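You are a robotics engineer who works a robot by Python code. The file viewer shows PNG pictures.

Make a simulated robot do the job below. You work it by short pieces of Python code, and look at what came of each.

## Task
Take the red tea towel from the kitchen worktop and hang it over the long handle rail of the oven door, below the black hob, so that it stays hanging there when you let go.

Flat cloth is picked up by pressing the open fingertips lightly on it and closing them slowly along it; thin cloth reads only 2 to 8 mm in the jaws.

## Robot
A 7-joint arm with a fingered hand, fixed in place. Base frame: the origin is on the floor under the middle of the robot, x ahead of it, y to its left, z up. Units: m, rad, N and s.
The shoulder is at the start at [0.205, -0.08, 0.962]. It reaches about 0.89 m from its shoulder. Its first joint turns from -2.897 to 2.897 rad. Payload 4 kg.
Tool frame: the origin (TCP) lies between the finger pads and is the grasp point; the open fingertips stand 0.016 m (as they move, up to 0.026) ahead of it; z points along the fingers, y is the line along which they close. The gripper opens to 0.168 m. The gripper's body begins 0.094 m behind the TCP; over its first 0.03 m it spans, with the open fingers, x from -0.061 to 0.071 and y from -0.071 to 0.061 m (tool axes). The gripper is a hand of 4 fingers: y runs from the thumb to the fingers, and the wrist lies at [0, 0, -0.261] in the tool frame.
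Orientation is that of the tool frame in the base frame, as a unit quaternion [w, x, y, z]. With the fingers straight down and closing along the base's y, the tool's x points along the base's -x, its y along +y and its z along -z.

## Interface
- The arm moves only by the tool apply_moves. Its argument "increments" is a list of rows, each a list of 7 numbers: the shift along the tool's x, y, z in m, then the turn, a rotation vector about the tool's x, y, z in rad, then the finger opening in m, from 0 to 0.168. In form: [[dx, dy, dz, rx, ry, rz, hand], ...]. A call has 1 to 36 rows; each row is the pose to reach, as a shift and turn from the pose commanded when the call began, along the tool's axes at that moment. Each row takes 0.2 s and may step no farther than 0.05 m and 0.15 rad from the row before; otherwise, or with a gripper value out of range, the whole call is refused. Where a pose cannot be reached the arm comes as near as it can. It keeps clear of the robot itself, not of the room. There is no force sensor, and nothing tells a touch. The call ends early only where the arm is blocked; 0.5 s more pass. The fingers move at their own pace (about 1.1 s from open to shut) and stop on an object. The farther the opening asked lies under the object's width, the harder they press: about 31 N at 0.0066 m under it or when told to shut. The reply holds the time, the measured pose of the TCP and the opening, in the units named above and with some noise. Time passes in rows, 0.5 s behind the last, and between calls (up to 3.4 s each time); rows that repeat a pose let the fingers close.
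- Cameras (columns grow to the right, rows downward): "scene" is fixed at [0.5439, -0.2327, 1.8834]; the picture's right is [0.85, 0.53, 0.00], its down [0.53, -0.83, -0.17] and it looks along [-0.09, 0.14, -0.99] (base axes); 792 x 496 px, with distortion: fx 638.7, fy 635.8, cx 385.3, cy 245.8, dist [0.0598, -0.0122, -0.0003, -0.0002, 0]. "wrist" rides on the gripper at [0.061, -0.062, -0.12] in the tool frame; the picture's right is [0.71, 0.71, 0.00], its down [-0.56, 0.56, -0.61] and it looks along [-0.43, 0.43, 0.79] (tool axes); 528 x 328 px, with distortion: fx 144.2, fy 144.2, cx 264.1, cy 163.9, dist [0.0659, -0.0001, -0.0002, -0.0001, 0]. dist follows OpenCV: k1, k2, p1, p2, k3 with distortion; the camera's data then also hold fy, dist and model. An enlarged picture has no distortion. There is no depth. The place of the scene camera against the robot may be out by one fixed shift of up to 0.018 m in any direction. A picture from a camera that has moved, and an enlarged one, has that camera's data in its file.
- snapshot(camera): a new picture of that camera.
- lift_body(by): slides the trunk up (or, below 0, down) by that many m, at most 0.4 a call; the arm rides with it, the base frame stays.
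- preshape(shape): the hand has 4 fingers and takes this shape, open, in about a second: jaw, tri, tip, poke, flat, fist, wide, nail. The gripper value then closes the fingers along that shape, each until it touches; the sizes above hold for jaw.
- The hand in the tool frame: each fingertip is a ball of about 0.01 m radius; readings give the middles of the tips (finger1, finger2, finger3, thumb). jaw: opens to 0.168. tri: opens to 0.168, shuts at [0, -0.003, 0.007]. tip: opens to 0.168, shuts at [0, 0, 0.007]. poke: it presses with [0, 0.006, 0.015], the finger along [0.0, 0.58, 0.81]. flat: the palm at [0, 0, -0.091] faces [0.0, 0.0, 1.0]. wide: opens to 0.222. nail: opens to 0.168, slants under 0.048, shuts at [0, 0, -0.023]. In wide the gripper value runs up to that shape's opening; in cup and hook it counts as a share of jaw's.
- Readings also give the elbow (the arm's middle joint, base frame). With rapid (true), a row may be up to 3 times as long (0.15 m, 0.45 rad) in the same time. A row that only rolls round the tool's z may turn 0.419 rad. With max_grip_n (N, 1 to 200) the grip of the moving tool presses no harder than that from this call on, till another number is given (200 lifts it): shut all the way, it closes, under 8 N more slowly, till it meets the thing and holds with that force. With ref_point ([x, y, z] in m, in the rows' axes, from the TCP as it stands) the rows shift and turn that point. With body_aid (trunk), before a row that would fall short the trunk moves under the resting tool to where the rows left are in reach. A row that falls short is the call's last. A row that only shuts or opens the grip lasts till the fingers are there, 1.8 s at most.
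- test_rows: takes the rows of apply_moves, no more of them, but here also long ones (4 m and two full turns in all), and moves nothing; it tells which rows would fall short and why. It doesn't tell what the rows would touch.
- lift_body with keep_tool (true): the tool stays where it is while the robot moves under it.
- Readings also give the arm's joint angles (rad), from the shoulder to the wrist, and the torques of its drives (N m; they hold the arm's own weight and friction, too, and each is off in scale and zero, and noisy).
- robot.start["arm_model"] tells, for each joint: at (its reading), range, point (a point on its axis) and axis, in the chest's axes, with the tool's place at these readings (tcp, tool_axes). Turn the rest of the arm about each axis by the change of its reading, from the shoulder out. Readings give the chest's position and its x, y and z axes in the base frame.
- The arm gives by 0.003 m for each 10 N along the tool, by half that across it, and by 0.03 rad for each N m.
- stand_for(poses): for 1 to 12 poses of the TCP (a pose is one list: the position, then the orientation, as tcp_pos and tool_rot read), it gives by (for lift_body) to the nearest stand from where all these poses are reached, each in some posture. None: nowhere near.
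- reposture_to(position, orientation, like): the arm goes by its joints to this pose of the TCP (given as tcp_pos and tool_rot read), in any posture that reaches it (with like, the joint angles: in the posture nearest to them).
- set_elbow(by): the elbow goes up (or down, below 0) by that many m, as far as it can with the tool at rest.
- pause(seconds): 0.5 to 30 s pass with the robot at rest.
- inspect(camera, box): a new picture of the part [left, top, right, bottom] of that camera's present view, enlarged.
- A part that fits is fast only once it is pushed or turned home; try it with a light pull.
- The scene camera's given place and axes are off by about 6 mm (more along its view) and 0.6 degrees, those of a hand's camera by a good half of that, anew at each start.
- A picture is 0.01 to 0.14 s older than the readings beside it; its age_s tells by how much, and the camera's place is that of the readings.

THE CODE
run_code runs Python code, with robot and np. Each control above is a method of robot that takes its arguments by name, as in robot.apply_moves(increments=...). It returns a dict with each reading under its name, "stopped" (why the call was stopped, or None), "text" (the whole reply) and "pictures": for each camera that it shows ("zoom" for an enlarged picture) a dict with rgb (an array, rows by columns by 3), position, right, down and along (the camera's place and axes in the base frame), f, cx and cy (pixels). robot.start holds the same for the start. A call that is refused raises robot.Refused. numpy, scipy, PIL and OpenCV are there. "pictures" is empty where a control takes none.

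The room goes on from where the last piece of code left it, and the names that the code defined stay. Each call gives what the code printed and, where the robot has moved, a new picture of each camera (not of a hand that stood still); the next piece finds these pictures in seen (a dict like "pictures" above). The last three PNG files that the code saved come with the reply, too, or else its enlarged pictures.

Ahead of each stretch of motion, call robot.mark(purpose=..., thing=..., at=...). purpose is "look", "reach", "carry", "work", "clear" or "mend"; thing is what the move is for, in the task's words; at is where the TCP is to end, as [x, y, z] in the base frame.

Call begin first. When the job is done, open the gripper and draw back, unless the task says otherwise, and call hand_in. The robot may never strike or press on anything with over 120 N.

Request:
begin()

```text
The code runs in /workdir/runs/start0.
time: 0.0
tcp_pos: [0.4208, 0.0735, 1.0815]
tool_rot: [0.0, -0.001, 1.0, 0.0]
width: 0.1679
shape: jaw
fingertips: [[0.0931, -0.0002, 0.0071], [0.0003, 0.0932, 0.0068], [-0.0926, 0.0002, 0.007], [0.0002, -0.0936, 0.0069]]
joint angles: [0.506, -0.99, -0.192, 1.763, -0.499, 1.571, -0.586]
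joint torques: [0.17, -0.21, -6.13, -7.8, 0.06, 0.09, -0.05]
elbow: [0.1917, -0.0849, 1.3055]
trunk travel left (down, up): [-0.526, 0.064]
chest position: [0.0002, -0.0005, 1.0415]
chest axes: [[1.0, 0.0, 0.0], [0.0, 1.0, 0.0], [0.0, 0.0, 1.0]]
at 0 s; pictures: scene, wrist
```

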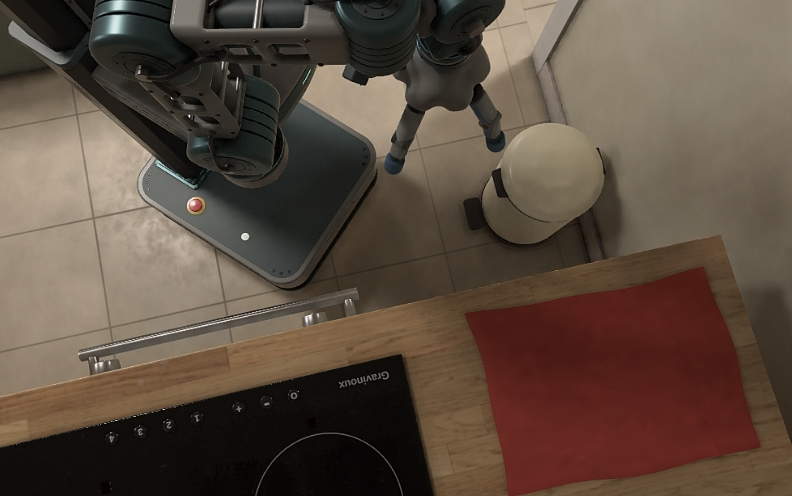

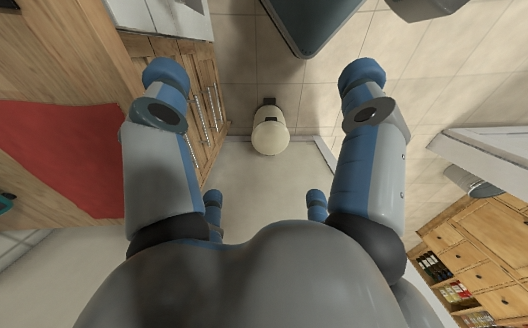

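```python
import numpy as np, json
s=robot.start
for k,v in s.items():
    if k!='pictures': print(k, v)
for c,p in s['pictures'].items():
    print(c,{k:(v if k!='rgb' else v.shape) for k,v in p.items()})
r=robot.inspect(camera='scene',box=[60,250,400,430])
print(r['text'])
print({k:(v if k!='rgb' else v.shape) for k,v in r['pictures']['zoom'].items()})
r2=robot.inspect(camera='scene',box=[440,220,792,496])
r3=robot.inspect(camera='wrist',box=[0,0,264,230])
```

```text
stopped None
text time: 0.0
tcp_pos: [0.4208, 0.0735, 1.0815]
tool_rot: [0.0, -0.001, 1.0, 0.0]
width: 0.1679
shape: jaw
fingertips: [[0.0931, -0.0002, 0.0071], [0.0003, 0.0932, 0.0068], [-0.0926, 0.0002, 0.007], [0.0002, -0.0936, 0.0069]]
joint angles: [0.506, -0.99, -0.192, 1.763, -0.499, 1.571, -0.586]
joint torques: [0.17, -0.21, -6.13, -7.8, 0.06, 0.09, -0.05]
elbow: [0.1917, -0.0849, 1.3055]
trunk travel left (down, up): [-0.526, 0.064]
chest position: [0.0002, -0.0005, 1.0415]
chest axes: [[1.0, 0.0, 0.0], [0.0, 1.0, 0.0], [0.0, 0.0, 1.0]]
time 0.0
tcp_pos [0.4208, 0.0735, 1.0815]
tool_rot [0.0, -0.001, 1.0, 0.0]
width 0.1679
shape jaw
fingertips [[0.0931, -0.0002, 0.0071], [0.0003, 0.0932, 0.0068], [-0.0926, 0.0002, 0.007], [0.0002, -0.0936, 0.0069]]
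joint angles [0.506, -0.99, -0.192, 1.763, -0.499, 1.571, -0.586]
joint torques [0.17, -0.21, -6.13, -7.8, 0.06, 0.09, -0.05]
elbow [0.1917, -0.0849, 1.3055]
trunk travel left (down, up) [-0.526, 0.064]
chest position [0.0002, -0.0005, 1.0415]
chest axes [[1.0, 0.0, 0.0], [0.0, 1.0, 0.0], [0.0, 0.0, 1.0]]
arm_model {'at': [0.5058, -0.98978, -0.19199, 1.76331, -0.49969, 1.57027, -0.5873], 'range': [[-2.86234, 2.86234], [-2.35619, 2.35619], [-1.46608, 2.05949], [0.03491, 2.56563], [-1.46608, 1.46608], [-2.00713, 2.00713], [-3.00197, 3.00197]], 'point': [[0.06, 0.0, -0.1597], [0.2052, -0.0805, -0.0797], [0.2052, -0.0805, 0.0001], [0.1921, -0.0873, 0.2644], [0.3794, 0.0111, 0.3002], [0.4209, 0.0734, 0.3002], [0.4209, 0.0735, 0.2302]], 'axis': [[0.0, 0.0, -1.0], [0.0, 0.0, -1.0], [-0.4653, 0.8852, 0.0], [-0.4653, 0.8852, 0.0], [-0.0005, -0.0002, -1.0], [-0.8325, 0.5541, 0.0003], [-0.0002, 0.0002, -1.0]], 'slides': [False, False, False, False, False, False, False], 'tcp': [0.4208, 0.0735, 0.0394], 'tool_axes': [[-1.0, 0.0, 0.0002], [0.0, 1.0, 0.0002], [-0.0002, 0.0002, -1.0]]}
scene {'position': array([ 0.5439, -0.2327,  1.8834]), 'right': array([0.8453, 0.5342, 0.    ]), 'down': array([ 0.5264, -0.8329, -0.1709]), 'along': array([-0.0913,  0.1445, -0.9853]), 'f': 638.7, 'cx': 385.3, 'cy': 245.8, 'fy': 635.8, 'dist': array([ 0.0598, -0.0122, -0.0003, -0.0002,  0.    ]), 'model': 'radial', 'age_s': 0.052, 'rgb': (496, 792, 3)}
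wrist {'position': array([0.3594, 0.0115, 1.2012]), 'right': array([-0.7068,  0.7074,  0.0011]), 'down': array([0.559 , 0.5575, 0.6138]), 'along': array([ 0.4336,  0.4344, -0.7894]), 'f': 144.2, 'cx': 264.1, 'cy': 163.9, 'fy': 144.2, 'dist': array([ 0.0659, -0.0001, -0.0002, -0.0001,  0.    ]), 'model': 'radial', 'age_s': 0.051, 'rgb': (328, 528, 3)}
2.36 times; it has an f, cx and cy of its own
{'position': array([ 0.5439, -0.2327,  1.8834]), 'right': array([0.8453, 0.5342, 0.    ]), 'down': array([ 0.5264, -0.8329, -0.1709]), 'along': array([-0.0913,  0.1445, -0.9853]), 'f': 1508.6, 'cx': 757.2, 'cy': 26.5, 'age_s': 0.052, 'rgb': (498, 792, 3)}
at 0 s; pictures: 002_zoom.png, 003_zoom.png, 004_zoom.png
```

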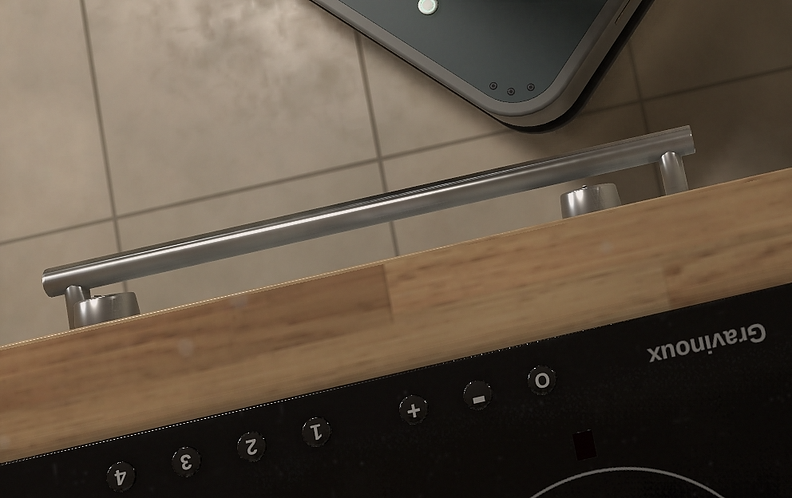

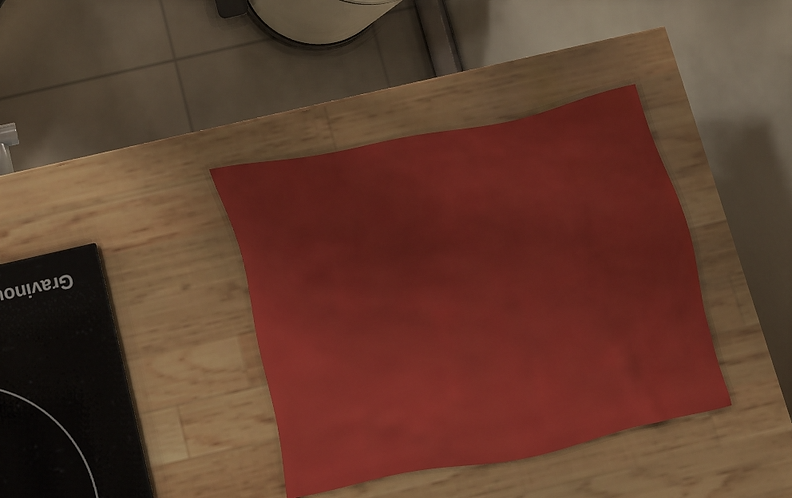

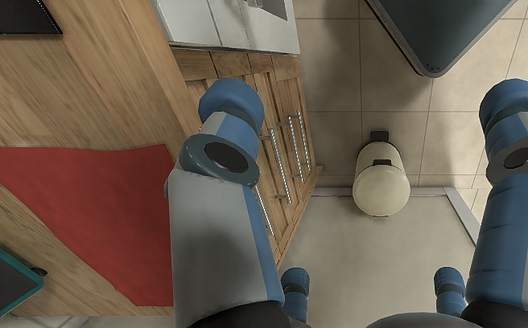

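```python
import cv2
from PIL import Image
def ray(p,u,v):
    if 'dist' in p and p.get('dist') is not None:
        K=np.array([[p['f'],0,p['cx']],[0,p.get('fy',p['f']),p['cy']],[0,0,1]])
        x,y=cv2.undistortPointsIter(np.array([[[u,v]]],float),K,np.array(p['dist'],float),None,None,(3,100,1e-9))[0,0]
    else:
        x=(u-p['cx'])/p['f'];y=(v-p['cy'])/p['f']
    d=np.array(p['right'])*x+np.array(p['down'])*y+np.array(p['along'])
    return np.array(p['position']),d/np.linalg.norm(d)
def onz(p,u,v,z):
    o,d=ray(p,u,v); return o+d*(z-o[2])/d[2]
def proj(p,X):
    X=np.array(X,float)-p['position']
    x,y,z=X@p['right'],X@p['down'],X@p['along']
    x/=z;y/=z
    if 'dist' in p:
        k1,k2,p1,p2,k3=p['dist'];r2=x*x+y*y
        g=1+k1*r2+k2*r2*r2+k3*r2**3
        x,y=x*g+2*p1*x*y+p2*(r2+2*x*x),y*g+p1*(r2+2*y*y)+2*p2*x*y
    return np.array([p['f']*x+p['cx'],p.get('fy',p['f'])*y+p['cy']])
def tri(rays):
    A=np.zeros((3,3));b=np.zeros(3)
    for o,d in rays:
        M=np.eye(3)-np.outer(d,d);A+=M;b+=M@o
    X=np.linalg.solve(A,b)
    return X,[np.linalg.norm(np.cross(X-o,d)) for o,d in rays]
S0=s['pictures']['scene'];W0=s['pictures']['wrist']
Zrail=r['pictures']['zoom'];Ztow=r2['pictures']['zoom'];Zw=r3['pictures']['zoom']
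a=robot.inspect(camera='wrist',box=[0,70,140,240])['pictures']['zoom']
b=robot.inspect(camera='wrist',box=[100,0,240,87])['pictures']['zoom']
c=robot.inspect(camera='wrist',box=[0,0,140,87])['pictures']['zoom']
for q in (a,b,c,Ztow,Zw): print({k:(v if k!='rgb' else v.shape) for k,v in q.items()})
```

```text
{'position': array([0.3594, 0.0115, 1.2012]), 'right': array([-0.7068,  0.7074,  0.0011]), 'down': array([0.559 , 0.5575, 0.6138]), 'along': array([ 0.4336,  0.4344, -0.7894]), 'f': 296.4, 'cx': 506.8, 'cy': 180.5, 'age_s': 0.051, 'rgb': (328, 528, 3)}
{'position': array([0.3594, 0.0115, 1.2012]), 'right': array([-0.7068,  0.7074,  0.0011]), 'down': array([0.559 , 0.5575, 0.6138]), 'along': array([ 0.4336,  0.4344, -0.7894]), 'f': 579.4, 'cx': 611.9, 'cy': 612.3, 'age_s': 0.051, 'rgb': (328, 528, 3)}
{'position': array([0.3594, 0.0115, 1.2012]), 'right': array([-0.7068,  0.7074,  0.0011]), 'down': array([0.559 , 0.5575, 0.6138]), 'along': array([ 0.4336,  0.4344, -0.7894]), 'f': 575.7, 'cx': 936.3, 'cy': 589.7, 'age_s': 0.051, 'rgb': (328, 528, 3)}
{'position': array([ 0.5439, -0.2327,  1.8834]), 'right': array([0.8453, 0.5342, 0.    ]), 'down': array([ 0.5264, -0.8329, -0.1709]), 'along': array([-0.0913,  0.1445, -0.9853]), 'f': 1156.8, 'cx': 66.4, 'cy': 46.8, 'age_s': 0.052, 'rgb': (498, 792, 3)}
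{'position': array([0.3594, 0.0115, 1.2012]), 'right': array([-0.7068,  0.7074,  0.0011]), 'down': array([0.559 , 0.5575, 0.6138]), 'along': array([ 0.4336,  0.4344, -0.7894]), 'f': 217.4, 'cx': 371.7, 'cy': 229.9, 'age_s': 0.051, 'rgb': (328, 528, 3)}
at 0 s; pictures: 005_zoom.png, 006_zoom.png, 007_zoom.png
```

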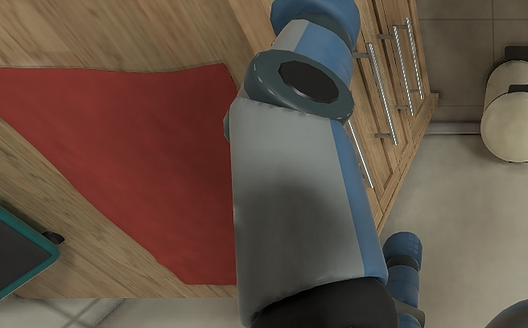

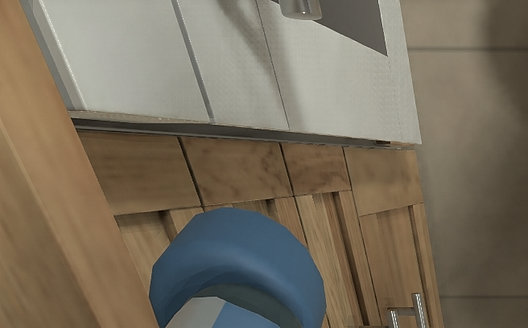

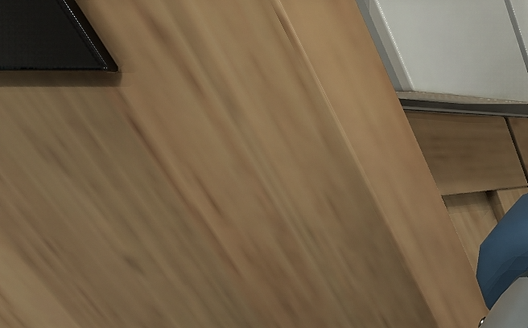

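```python
for n,rs in dict(tnl=[ray(Ztow,210,169),ray(a,224,64)],tfr=[ray(Ztow,731,405),ray(a,186,284)],hob=[ray(Ztow,96,243),ray(c,117,70)],rail=[ray(Zrail,692,138),ray(b,302,15)]).items():
    print(n,tri(rs))
for z in (0.88,0.9,0.92):
    print(z)
    for n,uv in dict(nl=(210,169),nr=(636,84),fr=(731,405),fl=(287,497),wc=(665,27),we=(0,176),hob=(96,243)).items(): print(n,onz(Ztow,*uv,z).round(4))
```

```text
tnl (array([ 0.6096396 , -0.11560312,  0.91230276]), [np.float64(0.0021699910113389324), np.float64(0.002169991011338979)])
tfr (array([ 1.06489537, -0.05457011,  0.91070914]), [np.float64(0.003196480561823161), np.float64(0.003196480561823118)])
hob (array([ 0.5611853 , -0.21774893,  0.91304171]), [np.float64(0.0019145266966798318), np.float64(0.0019145266966800107)])
rail (array([ 0.43959562, -0.16334901,  0.72045386]), [np.float64(0.0007815424974890948), np.float64(0.0007815424974891008)])
0.88
nl [ 0.6131 -0.1099  0.88  ]
nr [0.8901 0.1529 0.88  ]
fr [ 1.0825 -0.0457  0.88  ]
fl [ 0.806  -0.3069  0.88  ]
wc [0.8882 0.2118 0.88  ]
we [ 0.463  -0.2119  0.88  ]
hob [ 0.5633 -0.216   0.88  ]
0.9
nl [ 0.6118 -0.1123  0.9   ]
nr [0.8832 0.1452 0.9   ]
fr [ 1.0718 -0.0494  0.9   ]
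fl [ 0.8008 -0.3054  0.9   ]
wc [0.8814 0.2029 0.9   ]
we [ 0.4646 -0.2123  0.9   ]
hob [ 0.5629 -0.2163  0.9   ]
0.92
nl [ 0.6104 -0.1148  0.92  ]
nr [0.8763 0.1375 0.92  ]
fr [ 1.0611 -0.0531  0.92  ]
fl [ 0.7956 -0.3039  0.92  ]
wc [0.8745 0.1941 0.92  ]
we [ 0.4662 -0.2127  0.92  ]
hob [ 0.5625 -0.2166  0.92  ]
at 0 s; pictures: none, as the robot has not moved
```

```python
from scipy.spatial.transform import Rotation as Rot
from scipy.optimize import least_squares
Uv=np.array([1,1,0])/2**.5; Nv=np.array([-1,1,0])/2**.5; Zv=np.array([0,0,1.])
def K(X): X=np.array(X); return np.array([X@Uv,X@Nv,X[2]])
def B(u,n,z): return u*Uv+n*Nv+z*Zv
for n,uv in dict(nl=(210,169),ml=(255,330),nr=(636,84),fr=(731,405),fl=(287,497),wc=(665,27),we=(0,176),hob=(96,243)).items(): print(n,K(onz(Ztow,*uv,0.911)).round(4))
for n,uv,z in [('railR',(692,139),.72),('railL',(44,283),.72),('rail top',(370,196),.72),('rail bot',(375,222),.72),('postR',(672,170),.72),('postL',(78,305),.72),('knobR',(588,186),.83),('knobL',(105,296),.83),('edgeL',(0,346),.911),('edgeR',(791,168),.911)]:
    print(n,K(onz(Zrail,*uv,z)).round(4))
am=s['arm_model']
def fk(q,chest=np.array([0,0,1.0415])):
    R=np.eye(3);t=np.zeros(3);pts=[]
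    for i in range(7):
        p=np.array(am['point'][i]);ax=np.array(am['axis'][i]);ax=ax/np.linalg.norm(ax)
        pts.append(R@p+t+chest)
        Ri=Rot.from_rotvec(ax*(q[i]-am['at'][i])).as_matrix()
        t=t+R@(p-Ri@p);R=R@Ri
    return R@np.array(am['tcp'])+t+chest, R@np.array(am['tool_axes']).T, np.array(pts)
def quat(R):
    x,y,z,w=Rot.from_matrix(R).as_quat();return [w,x,y,z]
def mat(q): return Rot.from_quat([q[1],q[2],q[3],q[0]]).as_matrix()
Rg=np.column_stack([Nv,Uv,-Zv]); Rh=np.column_stack([Uv,-Nv,-Zv])
print(np.linalg.det(Rg),np.linalg.det(Rh))
for tilt in (0,5,10,15):
    R=Rg@Rot.from_euler('y',-tilt,degrees=True).as_matrix()
    print(tilt,K(R[:,2]).round(2),robot.stand_for(poses=[list(B(.407,-.648,.925))+quat(R)])['text'])
for P in [(-.05,-.46,1.12),(-.05,-.41,.85),(-.05,-.31,.72),(-.05,-.335,.64)]:
    print(P,robot.stand_for(poses=[list(B(*P))+quat(Rh)])['text'])
z1=robot.inspect(camera='scene',box=[450,295,582,377])
z2=robot.inspect(camera='scene',box=[270,270,402,352])
```

```text
nl [ 0.3517 -0.5124  0.911 ]
ml [ 0.356 -0.648  0.911]
nr [ 0.7215 -0.5221  0.911 ]
fr [ 0.7173 -0.7901  0.911 ]
fl [ 0.3488 -0.7796  0.911 ]
wc [ 0.7606 -0.4805  0.911 ]
we [ 0.1788 -0.4794  0.911 ]
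hob [ 0.2448 -0.551   0.911 ]
railR [ 0.1959 -0.4272  0.72  ]
railL [-0.308  -0.4261  0.72  ]
rail top [-0.0545 -0.4157  0.72  ]
rail bot [-0.0543 -0.4361  0.72  ]
postR [ 0.1758 -0.4472  0.72  ]
postL [-0.2851 -0.4481  0.72  ]
knobR [ 0.1206 -0.4549  0.83  ]
knobL [-0.2184 -0.4557  0.83  ]
edgeL [-0.2539 -0.4791  0.911 ]
edgeR [ 0.2581 -0.4796  0.911 ]
0.9999999999999999 0.9999999999999999
0 [ 0.  0. -1.] by: None
5 [ 0.   -0.09 -1.  ] by: 0.0
10 [ 0.   -0.17 -0.98] by: 0.0
15 [-0.   -0.26 -0.97] by: 0.0
(-0.05, -0.46, 1.12) by: 0.0
(-0.05, -0.41, 0.85) by: 0.0
(-0.05, -0.31, 0.72) by: -0.1
(-0.05, -0.335, 0.64) by: 0.0
at 0 s; pictures: scene, wrist, 016_zoom.png, 017_zoom.png
```

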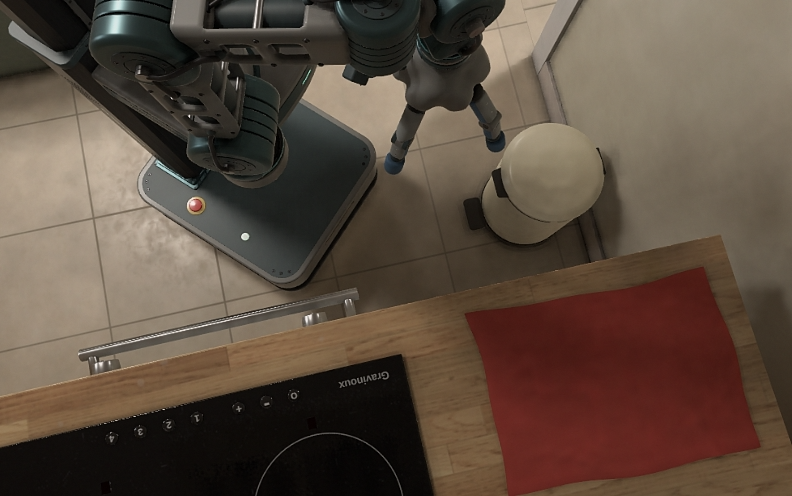

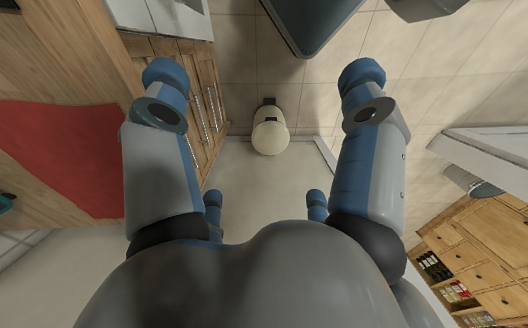

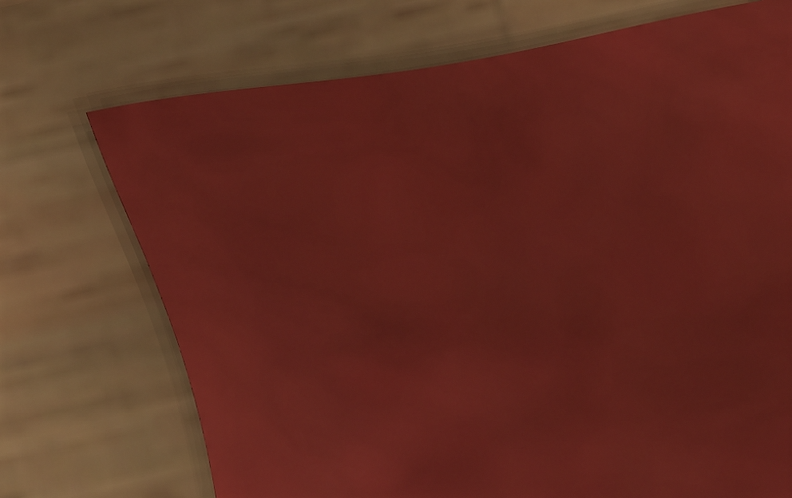

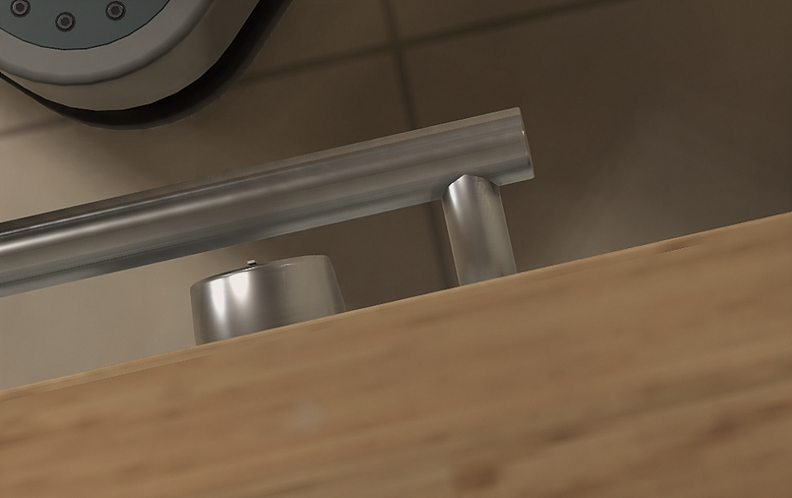

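```python
cmdP=np.array(s['tcp_pos']);cmdR=mat(s['tool_rot'])
def row(P,R,w,P0=None,R0=None):
    P0=cmdP if P0 is None else P0;R0=cmdR if R0 is None else R0
    return list(R0.T@(P-P0))+list(Rot.from_matrix(R0.T@R).as_rotvec())+[w]
def Ry(d): return Rot.from_euler('y',d,degrees=True).as_matrix()
def Rx(d): return Rot.from_euler('x',d,degrees=True).as_matrix()
def Rz(d): return Rot.from_euler('z',d,degrees=True).as_matrix()
for tilt in (0,3,6,10,15):
    R=Rg@Ry(-tilt)
    rows=[row(B(.407,-.648,1.02),R,.06),row(B(.407,-.648,.925),R,.06),row(B(.43,-.62,1.1),R,.0)]
    t=robot.test_rows(increments=rows);print(tilt,t['text'])
print({k:v for k,v in t.items() if k not in('pictures','text')})
```

```text
0 would fall short: row 1, 2, 3 (row 1: the arm can't take that pose from this posture; short by 0.049 m and 0.087 rad; no clear posture reaches the last pose from here; it does with the tool turned by [0.0, -0.524, 0.0] rad about the base axes; with body_aid the robot looks for a place from which the rows are in reach)
fingertips at the last pose, as now bent (base frame): [[0.676, -0.069, 1.093], [0.808, -0.069, 1.093], [0.808, -0.201, 1.093], [0.676, -0.201, 1.093]]
3 would fall short: row 1, 2, 3 (row 1: the arm can't take that pose from this posture; short by 0.036 m and 0.07 rad; no clear posture reaches the last pose from here; it does with the tool turned by [0.0, -0.524, 0.017] rad about the base axes; with body_aid the robot looks for a place from which the rows are in reach)
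fingertips at the last pose, as now bent (base frame): [[0.677, -0.069, 1.088], [0.808, -0.07, 1.093], [0.808, -0.201, 1.097], [0.676, -0.201, 1.093]]
6 would fall short: row 1, 3 (row 1: the arm can't take that pose from this posture; short by 0.024 m and 0.052 rad; no clear posture reaches the last pose from here; it does with the tool turned by [0.0, -0.262, 0.017] rad about the base axes; with body_aid the robot looks for a place from which the rows are in reach)
fingertips at the last pose, as now bent (base frame): [[0.677, -0.07, 1.083], [0.808, -0.07, 1.093], [0.808, -0.201, 1.102], [0.677, -0.201, 1.093]]
10 would fall short: row 1, 3 (row 1: the arm can't take that pose from this posture; short by 0.009 m and 0.017 rad; no clear posture reaches the last pose from here; it does with the tool turned by [0.0, -0.262, 0.035] rad about the base axes; with body_aid the robot looks for a place from which the rows are in reach)
fingertips at the last pose, as now bent (base frame): [[0.678, -0.071, 1.077], [0.809, -0.07, 1.093], [0.808, -0.201, 1.109], [0.677, -0.201, 1.093]]
15 would fall short: row 2, 3 (row 2: joint 4 at its end (1 is at the shoulder); short by 0.009 m and 0.0 rad; the last pose is in reach with the trunk moved by 0.05 m; with body_aid the robot looks for a place from which the rows are in reach)
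fingertips at the last pose, as now bent (base frame): [[0.68, -0.073, 1.069], [0.809, -0.071, 1.093], [0.807, -0.2, 1.117], [0.677, -0.202, 1.093]]
{'stopped': None, 'would fall short': 'row 2, 3 (row 2: joint 4 at its end (1 is at the shoulder); short by 0.009 m and 0.0 rad; the last pose is in reach with the trunk moved by 0.05 m; with body_aid the robot looks for a place from which the rows are in reach)', 'fingertips at the last pose, as now bent (base frame)': [[0.68, -0.073, 1.069], [0.809, -0.071, 1.093], [0.807, -0.2, 1.117], [0.677, -0.202, 1.093]]}
at 0 s; pictures: scene, wrist
```

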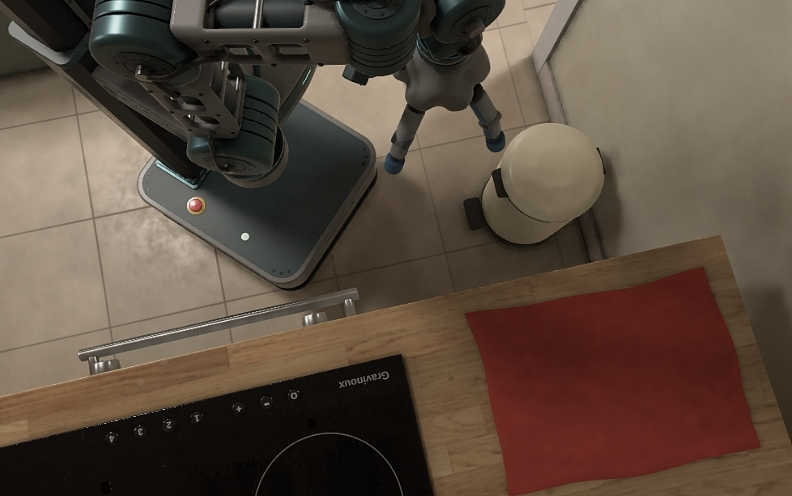

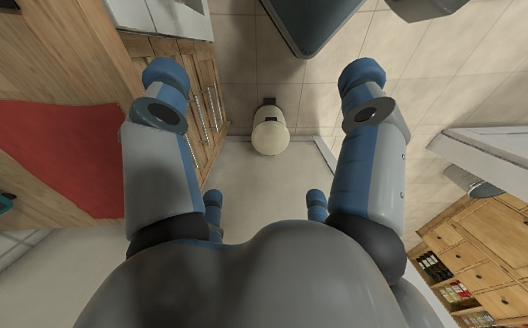

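```python
lo=np.array(am['range'])[:,0];hi=np.array(am['range'])[:,1]
def ik(P,R,q0,dz=0,wreg=1e-3):
    ch=np.array([0,0,1.0415+dz])
    def f(q):
        p,r_,_=fk(q,ch)
        return np.r_[p-P,0.25*Rot.from_matrix(r_@R.T).as_rotvec(),wreg*(q-q0)]
    o=least_squares(f,np.clip(q0,lo+1e-3,hi-1e-3),bounds=(lo,hi))
    return o.x,np.linalg.norm(o.fun[:6])
q0=np.array(am['at'])
np.set_printoptions(precision=3,suppress=True,linewidth=160)
for dz in (0,0.06):
  for tilt in (0,5,10,15,20):
    for z in (.925,1.0):
        q,e=ik(B(.407,-.648,z),Rg@Ry(-tilt),q0,dz)
        print(dz,tilt,z,q,round(e,4))
```

```text
0 0 0.925 [ 0.246 -0.003  1.17   0.266 -0.001  1.693 -1.027] 0.0045
0 0 1.0 [ 0.244 -0.     1.039  0.262 -0.     1.779 -1.029] 0.0216
0 5 0.925 [ 0.206 -0.03   0.98   0.623  0.414  1.452 -1.375] 0.0014
0 5 1.0 [ 0.221  0.038  1.053  0.226 -0.192  1.765 -0.86 ] 0.0095
0 10 0.925 [ 0.36  -0.255  0.849  0.87   0.373  1.266 -1.255] 0.0001
0 10 1.0 [ 0.132  0.036  0.795  0.718  0.548  1.422 -1.508] 0.014
0 15 0.925 [ 0.417 -0.363  0.764  1.037  0.4    1.111 -1.219] 0.0
0 15 1.0 [ 0.101  0.019  0.787  0.737  0.729  1.337 -1.64 ] 0.0047
0 20 0.925 [ 0.452 -0.446  0.7    1.174  0.438  0.969 -1.192] 0.0
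0 20 1.0 [ 0.245 -0.198  0.673  0.954  0.645  1.178 -1.472] 0.0001
0.06 0 0.925 [ 0.362 -0.155  1.145  0.52  -0.001  1.476 -0.992] 0.0001
0.06 0 1.0 [ 0.245 -0.002  1.144  0.264 -0.001  1.713 -1.028] 0.0073
0.06 5 0.925 [ 0.426 -0.287  0.995  0.803  0.177  1.269 -1.095] 0.0
0.06 5 1.0 [ 0.194 -0.008  0.95   0.629  0.401  1.468 -1.373] 0.0049
0.06 10 0.925 [ 0.467 -0.378  0.903  0.983  0.252  1.108 -1.108] 0.0
0.06 10 1.0 [ 0.299 -0.183  0.85   0.817  0.438  1.314 -1.334] 0.0001
0.06 15 0.925 [ 0.496 -0.454  0.834  1.127  0.312  0.963 -1.103] 0.0
0.06 15 1.0 [ 0.383 -0.324  0.754  1.002  0.436  1.152 -1.265] 0.0
0.06 20 0.925 [ 0.518 -0.521  0.782  1.247  0.367  0.827 -1.089] 0.0
0.06 20 1.0 [ 0.427 -0.416  0.685  1.145  0.464  1.007 -1.228] 0.0
at 0 s; pictures: none, as the robot has not moved
```

```python
def short(t): return t['text'].split('\nfingertips')[0]
for tl in (0,15,30):
    Rt=Rh@Rx(-tl)
    print('lean',tl,K(Rt[:,2]))
    rows=[row(B(.407,-.60,.95),Rg@Ry(-15),.06),row(B(.35,-.48,1.18),Rg@Rz(20)@Ry(-10),.0),row(B(.15,-.42,1.16),Rg@Rz(55),.0),row(B(-.05,-.42,1.1),Rt,.0),row(B(-.05,-.48,1.08),Rt,.0),row(B(-.05,-.45,.96),Rt,.0),row(B(-.05,-.41,.86),Rt,.0),row(B(-.05,-.35,.82),Rt,.0),row(B(-.05,-.32,.73),Rt,.0),row(B(-.05,-.34,.66),Rt,.0)]
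    print(short(robot.test_rows(increments=rows)))
print(np.allclose(Rg@Rz(90),Rh))
```

```text
lean 0 [ 0.  0. -1.]
would fall short: row 2, 3, 4, 5, 8, 9, 10 (row 2: the arm can't take that pose from this posture; short by 0.149 m and 0.192 rad; another posture of the arm reaches the last pose; with body_aid the robot looks for a place from which the rows are in reach)
lean 15 [-0.    -0.259 -0.966]
would fall short: row 2, 3, 4, 7, 8, 9, 10 (row 2: the arm can't take that pose from this posture; short by 0.149 m and 0.192 rad; another posture of the arm reaches the last pose; with body_aid the robot looks for a place from which the rows are in reach)
lean 30 [ 0.    -0.5   -0.866]
would fall short: row 2, 3, 4, 8, 9, 10 (row 2: the arm can't take that pose from this posture; short by 0.149 m and 0.192 rad; another posture of the arm reaches the last pose; with body_aid the robot looks for a place from which the rows are in reach)
True
at 0 s; pictures: scene, wrist
```

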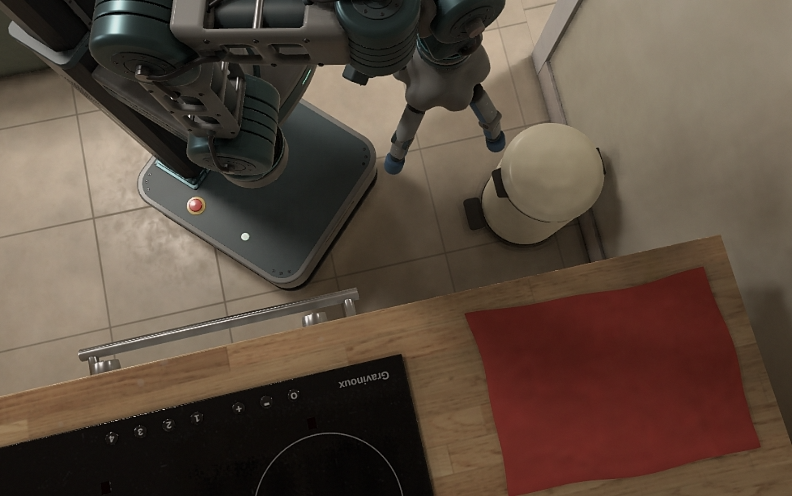

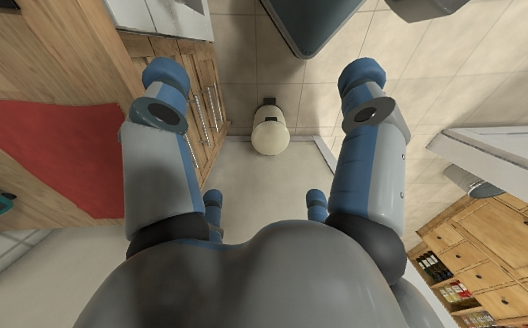

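```python
def trace(poses,q,dz,n=6,show=True):
    P0,R0,_=fk(q,np.array([0,0,1.0415+dz]))
    for P,R in poses:
        rv=Rot.from_matrix(R0.T@R).as_rotvec()
        for k in range(1,n+1):
            q,e=ik(P0+(P-P0)*k/n,R0@Rot.from_rotvec(rv*k/n).as_matrix(),q,dz,wreg=3e-3)
        P0,R0=P,R
        pts=fk(q,np.array([0,0,1.0415+dz]))[2]
        if show: print(K(P),q,round(e,4),'sh',K(pts[2]),'el',K(pts[3]),'j5',K(pts[4]),'wr',K(pts[5]))
    return q
for tl in (0,20):
    Rt=Rh@Rx(-tl)
    trace([(B(.407,-.648,.925),Rg@Ry(-8)),(B(.40,-.55,1.05),Rg@Ry(-15)),(B(.33,-.44,1.14),Rg@Ry(-20)@Rz(20)),(B(.15,-.40,1.12),Rg@Ry(-20)@Rz(55)),(B(-.05,-.42,1.1),Rt),(B(-.05,-.48,1.08),Rt),(B(-.05,-.45,.96),Rt),(B(-.05,-.41,.86),Rt),(B(-.05,-.35,.82),Rt),(B(-.05,-.32,.73),Rt),(B(-.05,-.34,.66),Rt)],q0,0.06);print()
```

```text
[ 0.407 -0.648  0.925] [ 0.464 -0.36   0.94   0.911  0.228  1.173 -1.105] 0.0001 sh [ 0.095 -0.2    1.102] el [ 0.242 -0.381  1.227] j5 [ 0.376 -0.547  1.203] wr [ 0.407 -0.612  1.183]
[ 0.4  -0.55  1.05] [ 0.493 -0.63   0.416  1.374  0.517  1.14  -1.142] 0.0 sh [ 0.09  -0.201  1.102] el [ 0.201 -0.285  1.327] j5 [ 0.372 -0.415  1.316] wr [ 0.4   -0.483  1.302]
[ 0.33 -0.44  1.14] [ 0.396 -0.818 -0.083  1.721  1.047  1.193 -1.05 ] 0.0 sh [ 0.105 -0.196  1.102] el [ 0.119 -0.201  1.366] j5 [ 0.318 -0.277  1.388] wr [ 0.33  -0.351  1.385]
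[ 0.15 -0.4   1.12] [ 0.54  -0.878 -0.677  2.245  1.13   1.223 -0.618] 0.0 sh [ 0.083 -0.203  1.102] el [-0.04  -0.144  1.328] j5 [ 0.15  -0.236  1.365] wr [ 0.15  -0.311  1.365]
[-0.05 -0.42  1.1 ] [ 1.288 -0.45  -0.35   2.044  0.002  1.448 -0.055] 0.0001 sh [-0.038 -0.188  1.102] el [-0.035 -0.132  1.36 ] j5 [-0.046 -0.346  1.37 ] wr [-0.05  -0.42   1.361]
[-0.05 -0.48  1.08] [ 1.256 -0.412 -0.126  1.911  0.     1.357 -0.059] 0.0 sh [-0.033 -0.19   1.102] el [-0.033 -0.193  1.366] j5 [-0.046 -0.407  1.357] wr [-0.05  -0.48   1.341]
[-0.05 -0.45  0.96] [ 1.286 -0.453 -0.088  2.311 -0.     0.919 -0.049] 0.0 sh [-0.037 -0.188  1.102] el [-0.038 -0.201  1.366] j5 [-0.047 -0.391  1.266] wr [-0.05  -0.45   1.221]
[-0.05 -0.41  0.86] [ 1.323 -0.505  0.1    2.566 -0.     0.476 -0.033] 0.0 sh [-0.043 -0.185  1.102] el [-0.045 -0.247  1.359] j5 [-0.049 -0.376  1.187] wr [-0.05  -0.41   1.121]
[-0.05 -0.35  0.82] [ 1.798 -1.229  0.277  2.566 -0.     0.298  0.216] 0.0 sh [-0.098 -0.13   1.102] el [-0.076 -0.234  1.344] j5 [-0.055 -0.328  1.152] wr [-0.05  -0.35   1.081]
[-0.05 -0.32  0.73] [ 1.852 -1.328  0.698  2.54  -0.    -0.097  0.261] 0.0 sh [-0.103 -0.123  1.102] el [-0.052 -0.312  1.279] j5 [-0.048 -0.327  1.065] wr [-0.05  -0.32   0.991]
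[-0.05 -0.34  0.66] [ 1.842 -1.293  1.018  2.318 -0.    -0.194  0.236] 0.0 sh [-0.102 -0.124  1.102] el [-0.045 -0.359  1.209] j5 [-0.047 -0.354  0.994] wr [-0.05  -0.34   0.921]

[ 0.407 -0.648  0.925] [ 0.464 -0.36   0.94   0.911  0.228  1.173 -1.105] 0.0001 sh [ 0.095 -0.2    1.102] el [ 0.242 -0.381  1.227] j5 [ 0.376 -0.547  1.203] wr [ 0.407 -0.612  1.183]
[ 0.4  -0.55  1.05] [ 0.493 -0.63   0.416  1.374  0.517  1.14  -1.142] 0.0 sh [ 0.09  -0.201  1.102] el [ 0.201 -0.285  1.327] j5 [ 0.372 -0.415  1.316] wr [ 0.4   -0.483  1.302]
[ 0.33 -0.44  1.14] [ 0.396 -0.818 -0.083  1.721  1.047  1.193 -1.05 ] 0.0 sh [ 0.105 -0.196  1.102] el [ 0.119 -0.201  1.366] j5 [ 0.318 -0.277  1.388] wr [ 0.33  -0.351  1.385]
[ 0.15 -0.4   1.12] [ 0.54  -0.878 -0.677  2.245  1.13   1.223 -0.618] 0.0 sh [ 0.083 -0.203  1.102] el [-0.04  -0.144  1.328] j5 [ 0.15  -0.236  1.365] wr [ 0.15  -0.311  1.365]
[-0.05 -0.42  1.1 ] [ 1.467 -0.806 -0.642  2.297  0.102  1.138  0.024] 0.0001 sh [-0.062 -0.171  1.102] el [-0.078 -0.044  1.333] j5 [-0.052 -0.256  1.351] wr [-0.05  -0.331  1.345]
[-0.05 -0.48  1.08] [ 1.459 -0.738 -0.396  2.204  0.04   0.985  0.027] 0.0 sh [-0.061 -0.172  1.102] el [-0.066 -0.104  1.357] j5 [-0.052 -0.318  1.343] wr [-0.05  -0.391  1.325]
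[-0.05 -0.45  0.96] [ 1.557 -0.908 -0.29   2.566  0.053  0.519  0.101] 0.0 sh [-0.073 -0.161  1.102] el [-0.079 -0.121  1.363] j5 [-0.054 -0.304  1.253] wr [-0.05  -0.361  1.205]
[-0.05 -0.41  0.86] [ 1.979 -1.506  0.172  2.566  0.105  0.07   0.287] 0.0 sh [-0.112 -0.104  1.102] el [-0.087 -0.18   1.354] j5 [-0.052 -0.29   1.173] wr [-0.05  -0.321  1.105]
[-0.05 -0.35  0.82] [ 2.31  -1.902  0.351  2.565  0.127 -0.099  0.369] 0.0 sh [-0.123 -0.05   1.102] el [-0.078 -0.165  1.336] j5 [-0.047 -0.242  1.137] wr [-0.05  -0.261  1.065]
[-0.05 -0.32  0.73] [ 2.375 -2.013  0.78   2.505  0.157 -0.459  0.471] 0.0 sh [-0.124 -0.039  1.102] el [-0.037 -0.231  1.263] j5 [-0.035 -0.236  1.048] wr [-0.05  -0.231  0.975]
[-0.05 -0.34  0.66] [ 2.348 -1.956  1.089  2.281  0.154 -0.547  0.452] 0.0 sh [-0.124 -0.044  1.102] el [-0.028 -0.274  1.191] j5 [-0.033 -0.262  0.977] wr [-0.05  -0.251  0.905]
at 0 s; pictures: none, as the robot has not moved
```

```python
G=B(.408,-.648,.925)
robot.mark(purpose='reach',thing='red tea towel',at=[float(x) for x in G])
t=robot.lift_body(by=0.06,keep_tool=True);print(t['text'])
t=robot.preshape(shape='tip');print(t['text'])
last=t
```

```text
time: 3.1
tcp_pos: [0.4208, 0.0735, 1.0812]
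tool_rot: [0.0, -0.001, 1.0, 0.0]
width: 0.1679
shape: jaw
fingertips: [[0.0931, -0.0002, 0.0071], [0.0003, 0.0932, 0.0068], [-0.0926, 0.0002, 0.007], [0.0002, -0.0936, 0.0069]]
joint angles: [-0.028, -0.311, -0.45, 2.178, -0.002, 1.414, -1.23]
joint torques: [0.22, -0.21, -3.04, -8.36, 0.12, 0.11, -0.05]
elbow: [0.1459, -0.0237, 1.3518]
trunk travel left (down, up): [-0.586, 0.004]
chest position: [-0.0007, 0.0002, 1.1004]
chest axes: [[1.0, 0.0, 0.0], [0.0, 1.0, -0.0001], [0.0, 0.0001, 1.0]]
time: 4.0
tcp_pos: [0.4208, 0.0735, 1.0814]
tool_rot: [0.0, -0.001, 1.0, 0.0]
width: 0.1679
shape: tip
fingertips: [[0.1222, 0.0, -0.0104], [0.0003, 0.0932, 0.0068], [-0.1227, -0.0001, -0.0113], [0.0002, -0.0936, 0.0069]]
joint angles: [-0.028, -0.311, -0.45, 2.176, -0.002, 1.415, -1.23]
joint torques: [0.1, 0.0, -2.83, -8.01, 0.08, 0.05, -0.06]
elbow: [0.1459, -0.0237, 1.3518]
trunk travel left (down, up): [-0.586, 0.004]
chest position: [-0.0007, 0.0002, 1.1004]
chest axes: [[1.0, 0.0, 0.0], [0.0, 1.0, -0.0001], [0.0, 0.0001, 1.0]]
at 4 s; pictures: scene, wrist
```

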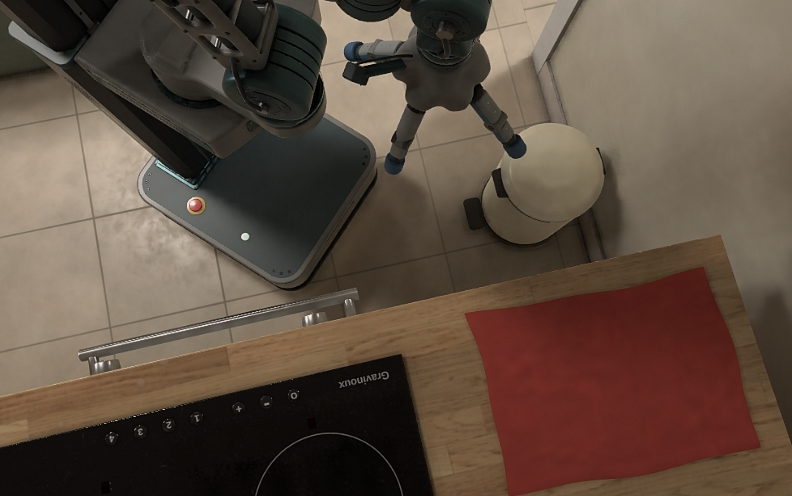

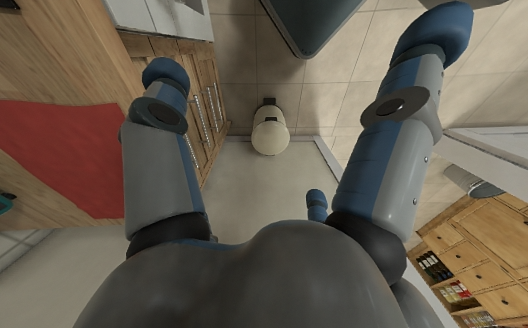

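```python
for tilt in (0,3,4):
    rows=[row(B(.40,-.61,.99),Rg@Ry(-6),.06),row(B(.408,-.645,.945),Rg@Ry(-tilt),.06),row(B(.408,-.645,.922),Rg@Ry(-tilt),.06)]
    print(tilt,short(robot.test_rows(increments=rows)))
for tl in (0,10,20):
    Rt=Rh@Rx(-tl)
    rows=[row(B(.408,-.645,.925),Rg@Ry(-3),.06),row(B(.41,-.58,1.03),Rg@Ry(-12),.0),row(B(.36,-.46,1.14),Rg@Ry(-20)@Rz(10),.0),row(B(.15,-.40,1.12),Rg@Ry(-15)@Rz(55),.0),row(B(-.05,-.42,1.1),Rt,.0),row(B(-.05,-.48,1.08),Rt,.0),row(B(-.05,-.45,.96),Rt,.0),row(B(-.05,-.41,.86),Rt,.0),row(B(-.05,-.35,.82),Rt,.0),row(B(-.05,-.32,.73),Rt,.0),row(B(-.05,-.34,.66),Rt,.0)]
    print(tl,short(robot.test_rows(increments=rows)))
```

```text
0 every row is in reach
3 every row is in reach
4 every row is in reach
0 every row is in reach
10 every row is in reach
20 every row is in reach
at 4 s; pictures: scene, wrist
```

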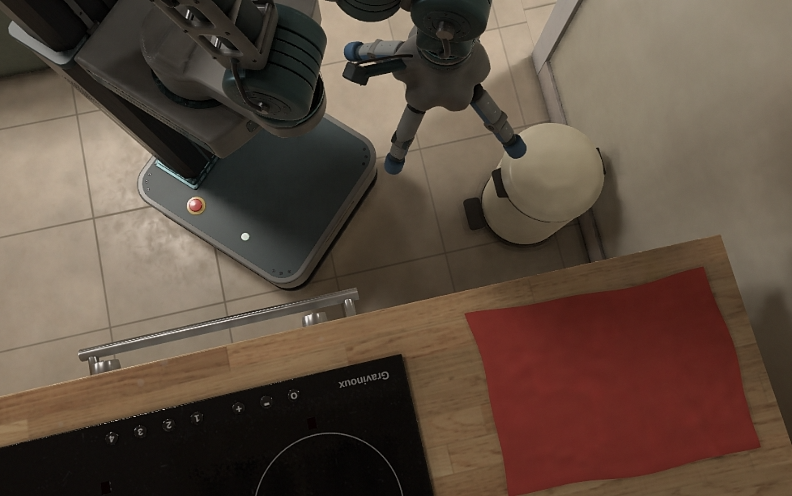

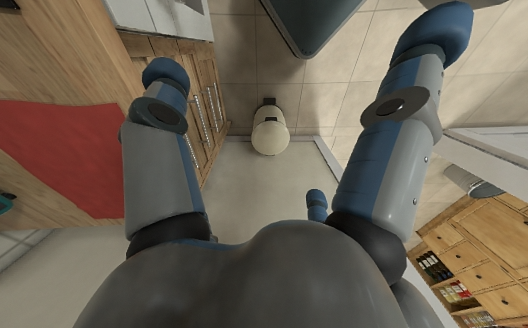

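```python
from scipy.interpolate import PchipInterpolator, CubicSpline
cmdW=0.168
def plan(wps,step=0.04,rstep=0.11,n=None,ease=True):
    Ps=[cmdP]+[w[0] for w in wps];Rs=[cmdR]+[w[1] for w in wps];Ws=[cmdW]+[w[2] for w in wps]
    V=np.array([row(P,R,W) for P,R,W in zip(Ps,Rs,Ws)])
    d=[max(np.linalg.norm(V[i+1,:3]-V[i,:3])/step,np.linalg.norm(V[i+1,3:6]-V[i,3:6])/rstep,1e-3) for i in range(len(V)-1)]
    T=np.r_[0,np.cumsum(d)]
    f=PchipInterpolator(T,V)
    n=n or int(np.ceil(T[-1]))+2
    v=np.ones(n)
    if ease and n>=5: v[0]=v[-1]=0.35;v[1]=v[-2]=0.75
    tt=np.cumsum(v)/v.sum()*T[-1]
    rows=f(tt);rows[:,6]=np.clip(rows[:,6],0,.168)
    return rows
def go(rows,**kw):
    global cmdP,cmdR,cmdW,last
    rows=np.array(rows,float)
    t=robot.apply_moves(increments=[[float(x) for x in r_] for r_ in rows],**kw)
    last=t
    if t['stopped']: 
        print('STOPPED',t['stopped']);cmdP=np.array(t['tcp_pos']);cmdR=mat(t['tool_rot'])
    else:
        cmdP=cmdP+cmdR@rows[-1,:3];cmdR=cmdR@Rot.from_rotvec(rows[-1,3:6]).as_matrix()
    cmdW=rows[-1,6]
    print(t['text']);print('cmd',K(cmdP).round(4),'meas',K(t['tcp_pos']).round(4),'rot err',Rot.from_matrix(cmdR.T@mat(t['tool_rot'])).as_rotvec())
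    return t
np.set_printoptions(precision=4,suppress=True,linewidth=160)
rows=plan([(B(.39,-.52,1.04),Rg@Ry(-5)@Rz(-12),.08),(B(.408,-.64,.972),Rg@Ry(-3),.06)])
print(len(rows),np.linalg.norm(np.diff(rows[:,:3],axis=0),axis=1).max(),short(robot.test_rows(increments=rows.tolist())))
t=go(rows)
```

```text
13 0.03873279514406125 every row is in reach
time: 7.1
tcp_pos: [0.7403, -0.1649, 0.9723]
tool_rot: [0.026, 0.381, 0.924, -0.01]
width: 0.0588
shape: tip
fingertips: [[0.1229, 0.0004, -0.0121], [0.0001, 0.0384, 0.007], [-0.1229, 0.0009, -0.0117], [0.0, -0.0388, 0.0068]]
joint angles: [0.22, -0.023, 0.962, 0.693, 0.216, 1.44, -1.201]
joint torques: [-0.01, -0.04, -19.75, -7.96, 0.02, -0.13, -0.02]
elbow: [0.4549, -0.0823, 1.2172]
joints allow a turn about the tool's z of: [4.538, -1.745]
trunk travel left (down, up): [-0.586, 0.004]
chest position: [-0.0008, 0.0001, 1.1004]
chest axes: [[1.0, 0.0, 0.0001], [0.0, 1.0, 0.0], [-0.0001, 0.0, 1.0]]
cmd [ 0.408 -0.64   0.972] meas [ 0.4069 -0.6401  0.9723] rot err [-0.0015 -0.0034 -0.0032]
at 7 s; pictures: scene, wrist
```

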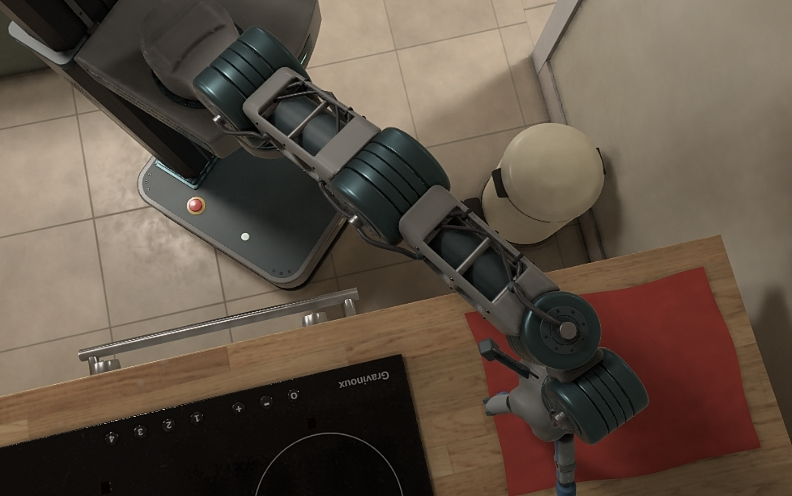

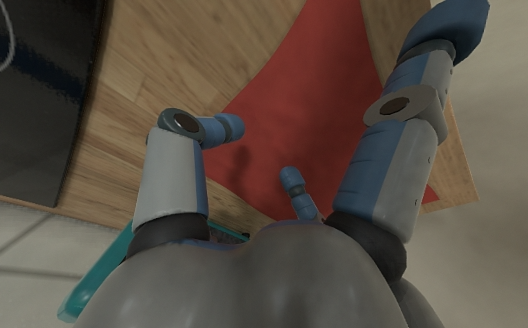

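```python
W1=seen['wrist'];S1=seen['scene']
e1=robot.inspect(camera='wrist',box=[200,0,400,150])['pictures']['zoom']
def redmask(p):
    im=p['rgb'].astype(float);return (im[...,0]>1.9*im[...,1])&(im[...,0]>45)
def outline(p,z):
    m=redmask(p).astype(np.uint8)
    m=cv2.morphologyEx(m,cv2.MORPH_OPEN,np.ones((3,3)))
    cs,_=cv2.findContours(m,cv2.RETR_EXTERNAL,cv2.CHAIN_APPROX_NONE)
    cc=max(cs,key=len)[:,0,:]
    return np.array([K(onz(p,u,v,z)) for u,v in cc])
for z in (0.905,0.911,0.917):
    print('z',z)
    for nm,p in (('scene',Ztow),('w0',a),('w1',e1),('W1',W1)):
        o=outline(p,z)
        out=[]
        for n0 in (-.53,-.55,-.58,-.61,-.64,-.67,-.70):
            k=(abs(o[:,1]-n0)<.004)&(o[:,0]<.38)
            out.append(o[k,0].min() if k.any() else np.nan)
        out2=[]
        for u0 in (.38,.40,.43):
            k=(abs(o[:,0]-u0)<.004)&(o[:,1]>-.55)
            out2.append(o[k,1].max() if k.any() else np.nan)
        print(nm,np.array(out),np.array(out2))
```

```text
z 0.905
scene [0.3534 0.3569 0.3605 0.3603 0.3576 0.3563 0.3564] [-0.5137 -0.5161 -0.5194]
w0 [0.3493 0.3521 0.3569 0.3578 0.3549 0.3539 0.3539] [-0.5231 -0.5454     nan]
w1 [0.3546 0.3512 0.3546 0.3538 0.3513    nan    nan] [-0.5103 -0.5126 -0.5158]
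W1 [0.3553 0.3512 0.3548 0.3543 0.3515    nan    nan] [-0.5108 -0.5128 -0.5161]
z 0.911
scene [0.3525 0.3561 0.3596 0.3595 0.3568 0.3555 0.3556] [-0.5139 -0.5163 -0.5197]
w0 [0.3484 0.3521 0.3559 0.3549 0.353  0.352  0.352 ] [-0.5192 -0.5417     nan]
w1 [0.3555 0.3509 0.3543 0.3534 0.3509    nan 0.3769] [-0.5124 -0.5146 -0.5178]
W1 [0.3561 0.351  0.3545 0.3539 0.351     nan 0.3784] [-0.5128 -0.515  -0.5182]
z 0.917
scene [0.3517 0.3552 0.3587 0.3586 0.3559 0.3546 0.3547] [-0.5141 -0.5165 -0.5198]
w0 [0.3475 0.3503 0.354  0.353  0.3502 0.3502 0.3502] [-0.5157 -0.5386     nan]
w1 [0.3566 0.3505 0.354  0.353  0.3505    nan 0.3753] [-0.5144 -0.5168 -0.5199]
W1 [0.3573 0.3508 0.3542 0.3534 0.3508    nan 0.3753] [-0.5149 -0.5172 -0.5204]
at 7 s; pictures: 042_zoom.png
```

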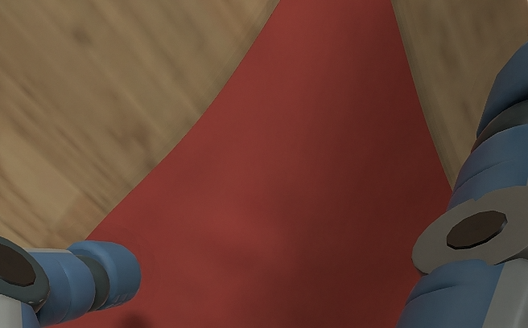

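```python
Rgr=Rg@Ry(-2.5)
rows=[row(B(.407,-.644,z),Rgr,.06) for z in (.962,.948,.938,.933,.930)]
t=go(rows)
```

```text
time: 8.4
tcp_pos: [0.7434, -0.1672, 0.9302]
tool_rot: [0.02, 0.383, 0.924, -0.007]
width: 0.0598
shape: tip
fingertips: [[0.1242, 0.0, -0.0131], [0.0001, 0.0384, 0.007], [-0.124, -0.0005, -0.0132], [0.0, -0.0388, 0.0068]]
joint angles: [0.229, -0.007, 0.997, 0.77, 0.096, 1.337, -1.1]
joint torques: [0.33, 0.19, -20.29, -7.81, 0.01, -0.1, 0.0]
elbow: [0.4575, -0.0911, 1.2131]
joints allow a turn about the tool's z of: [4.712, -1.92]
trunk travel left (down, up): [-0.586, 0.004]
chest position: [-0.0005, 0.0001, 1.1004]
chest axes: [[1.0, 0.0, -0.0002], [0.0, 1.0, 0.0], [0.0002, 0.0, 1.0]]
cmd [ 0.407 -0.644  0.93 ] meas [ 0.4074 -0.6439  0.9302] rot err [-0.0024  0.0013  0.0005]
at 8 s; pictures: scene, wrist
```

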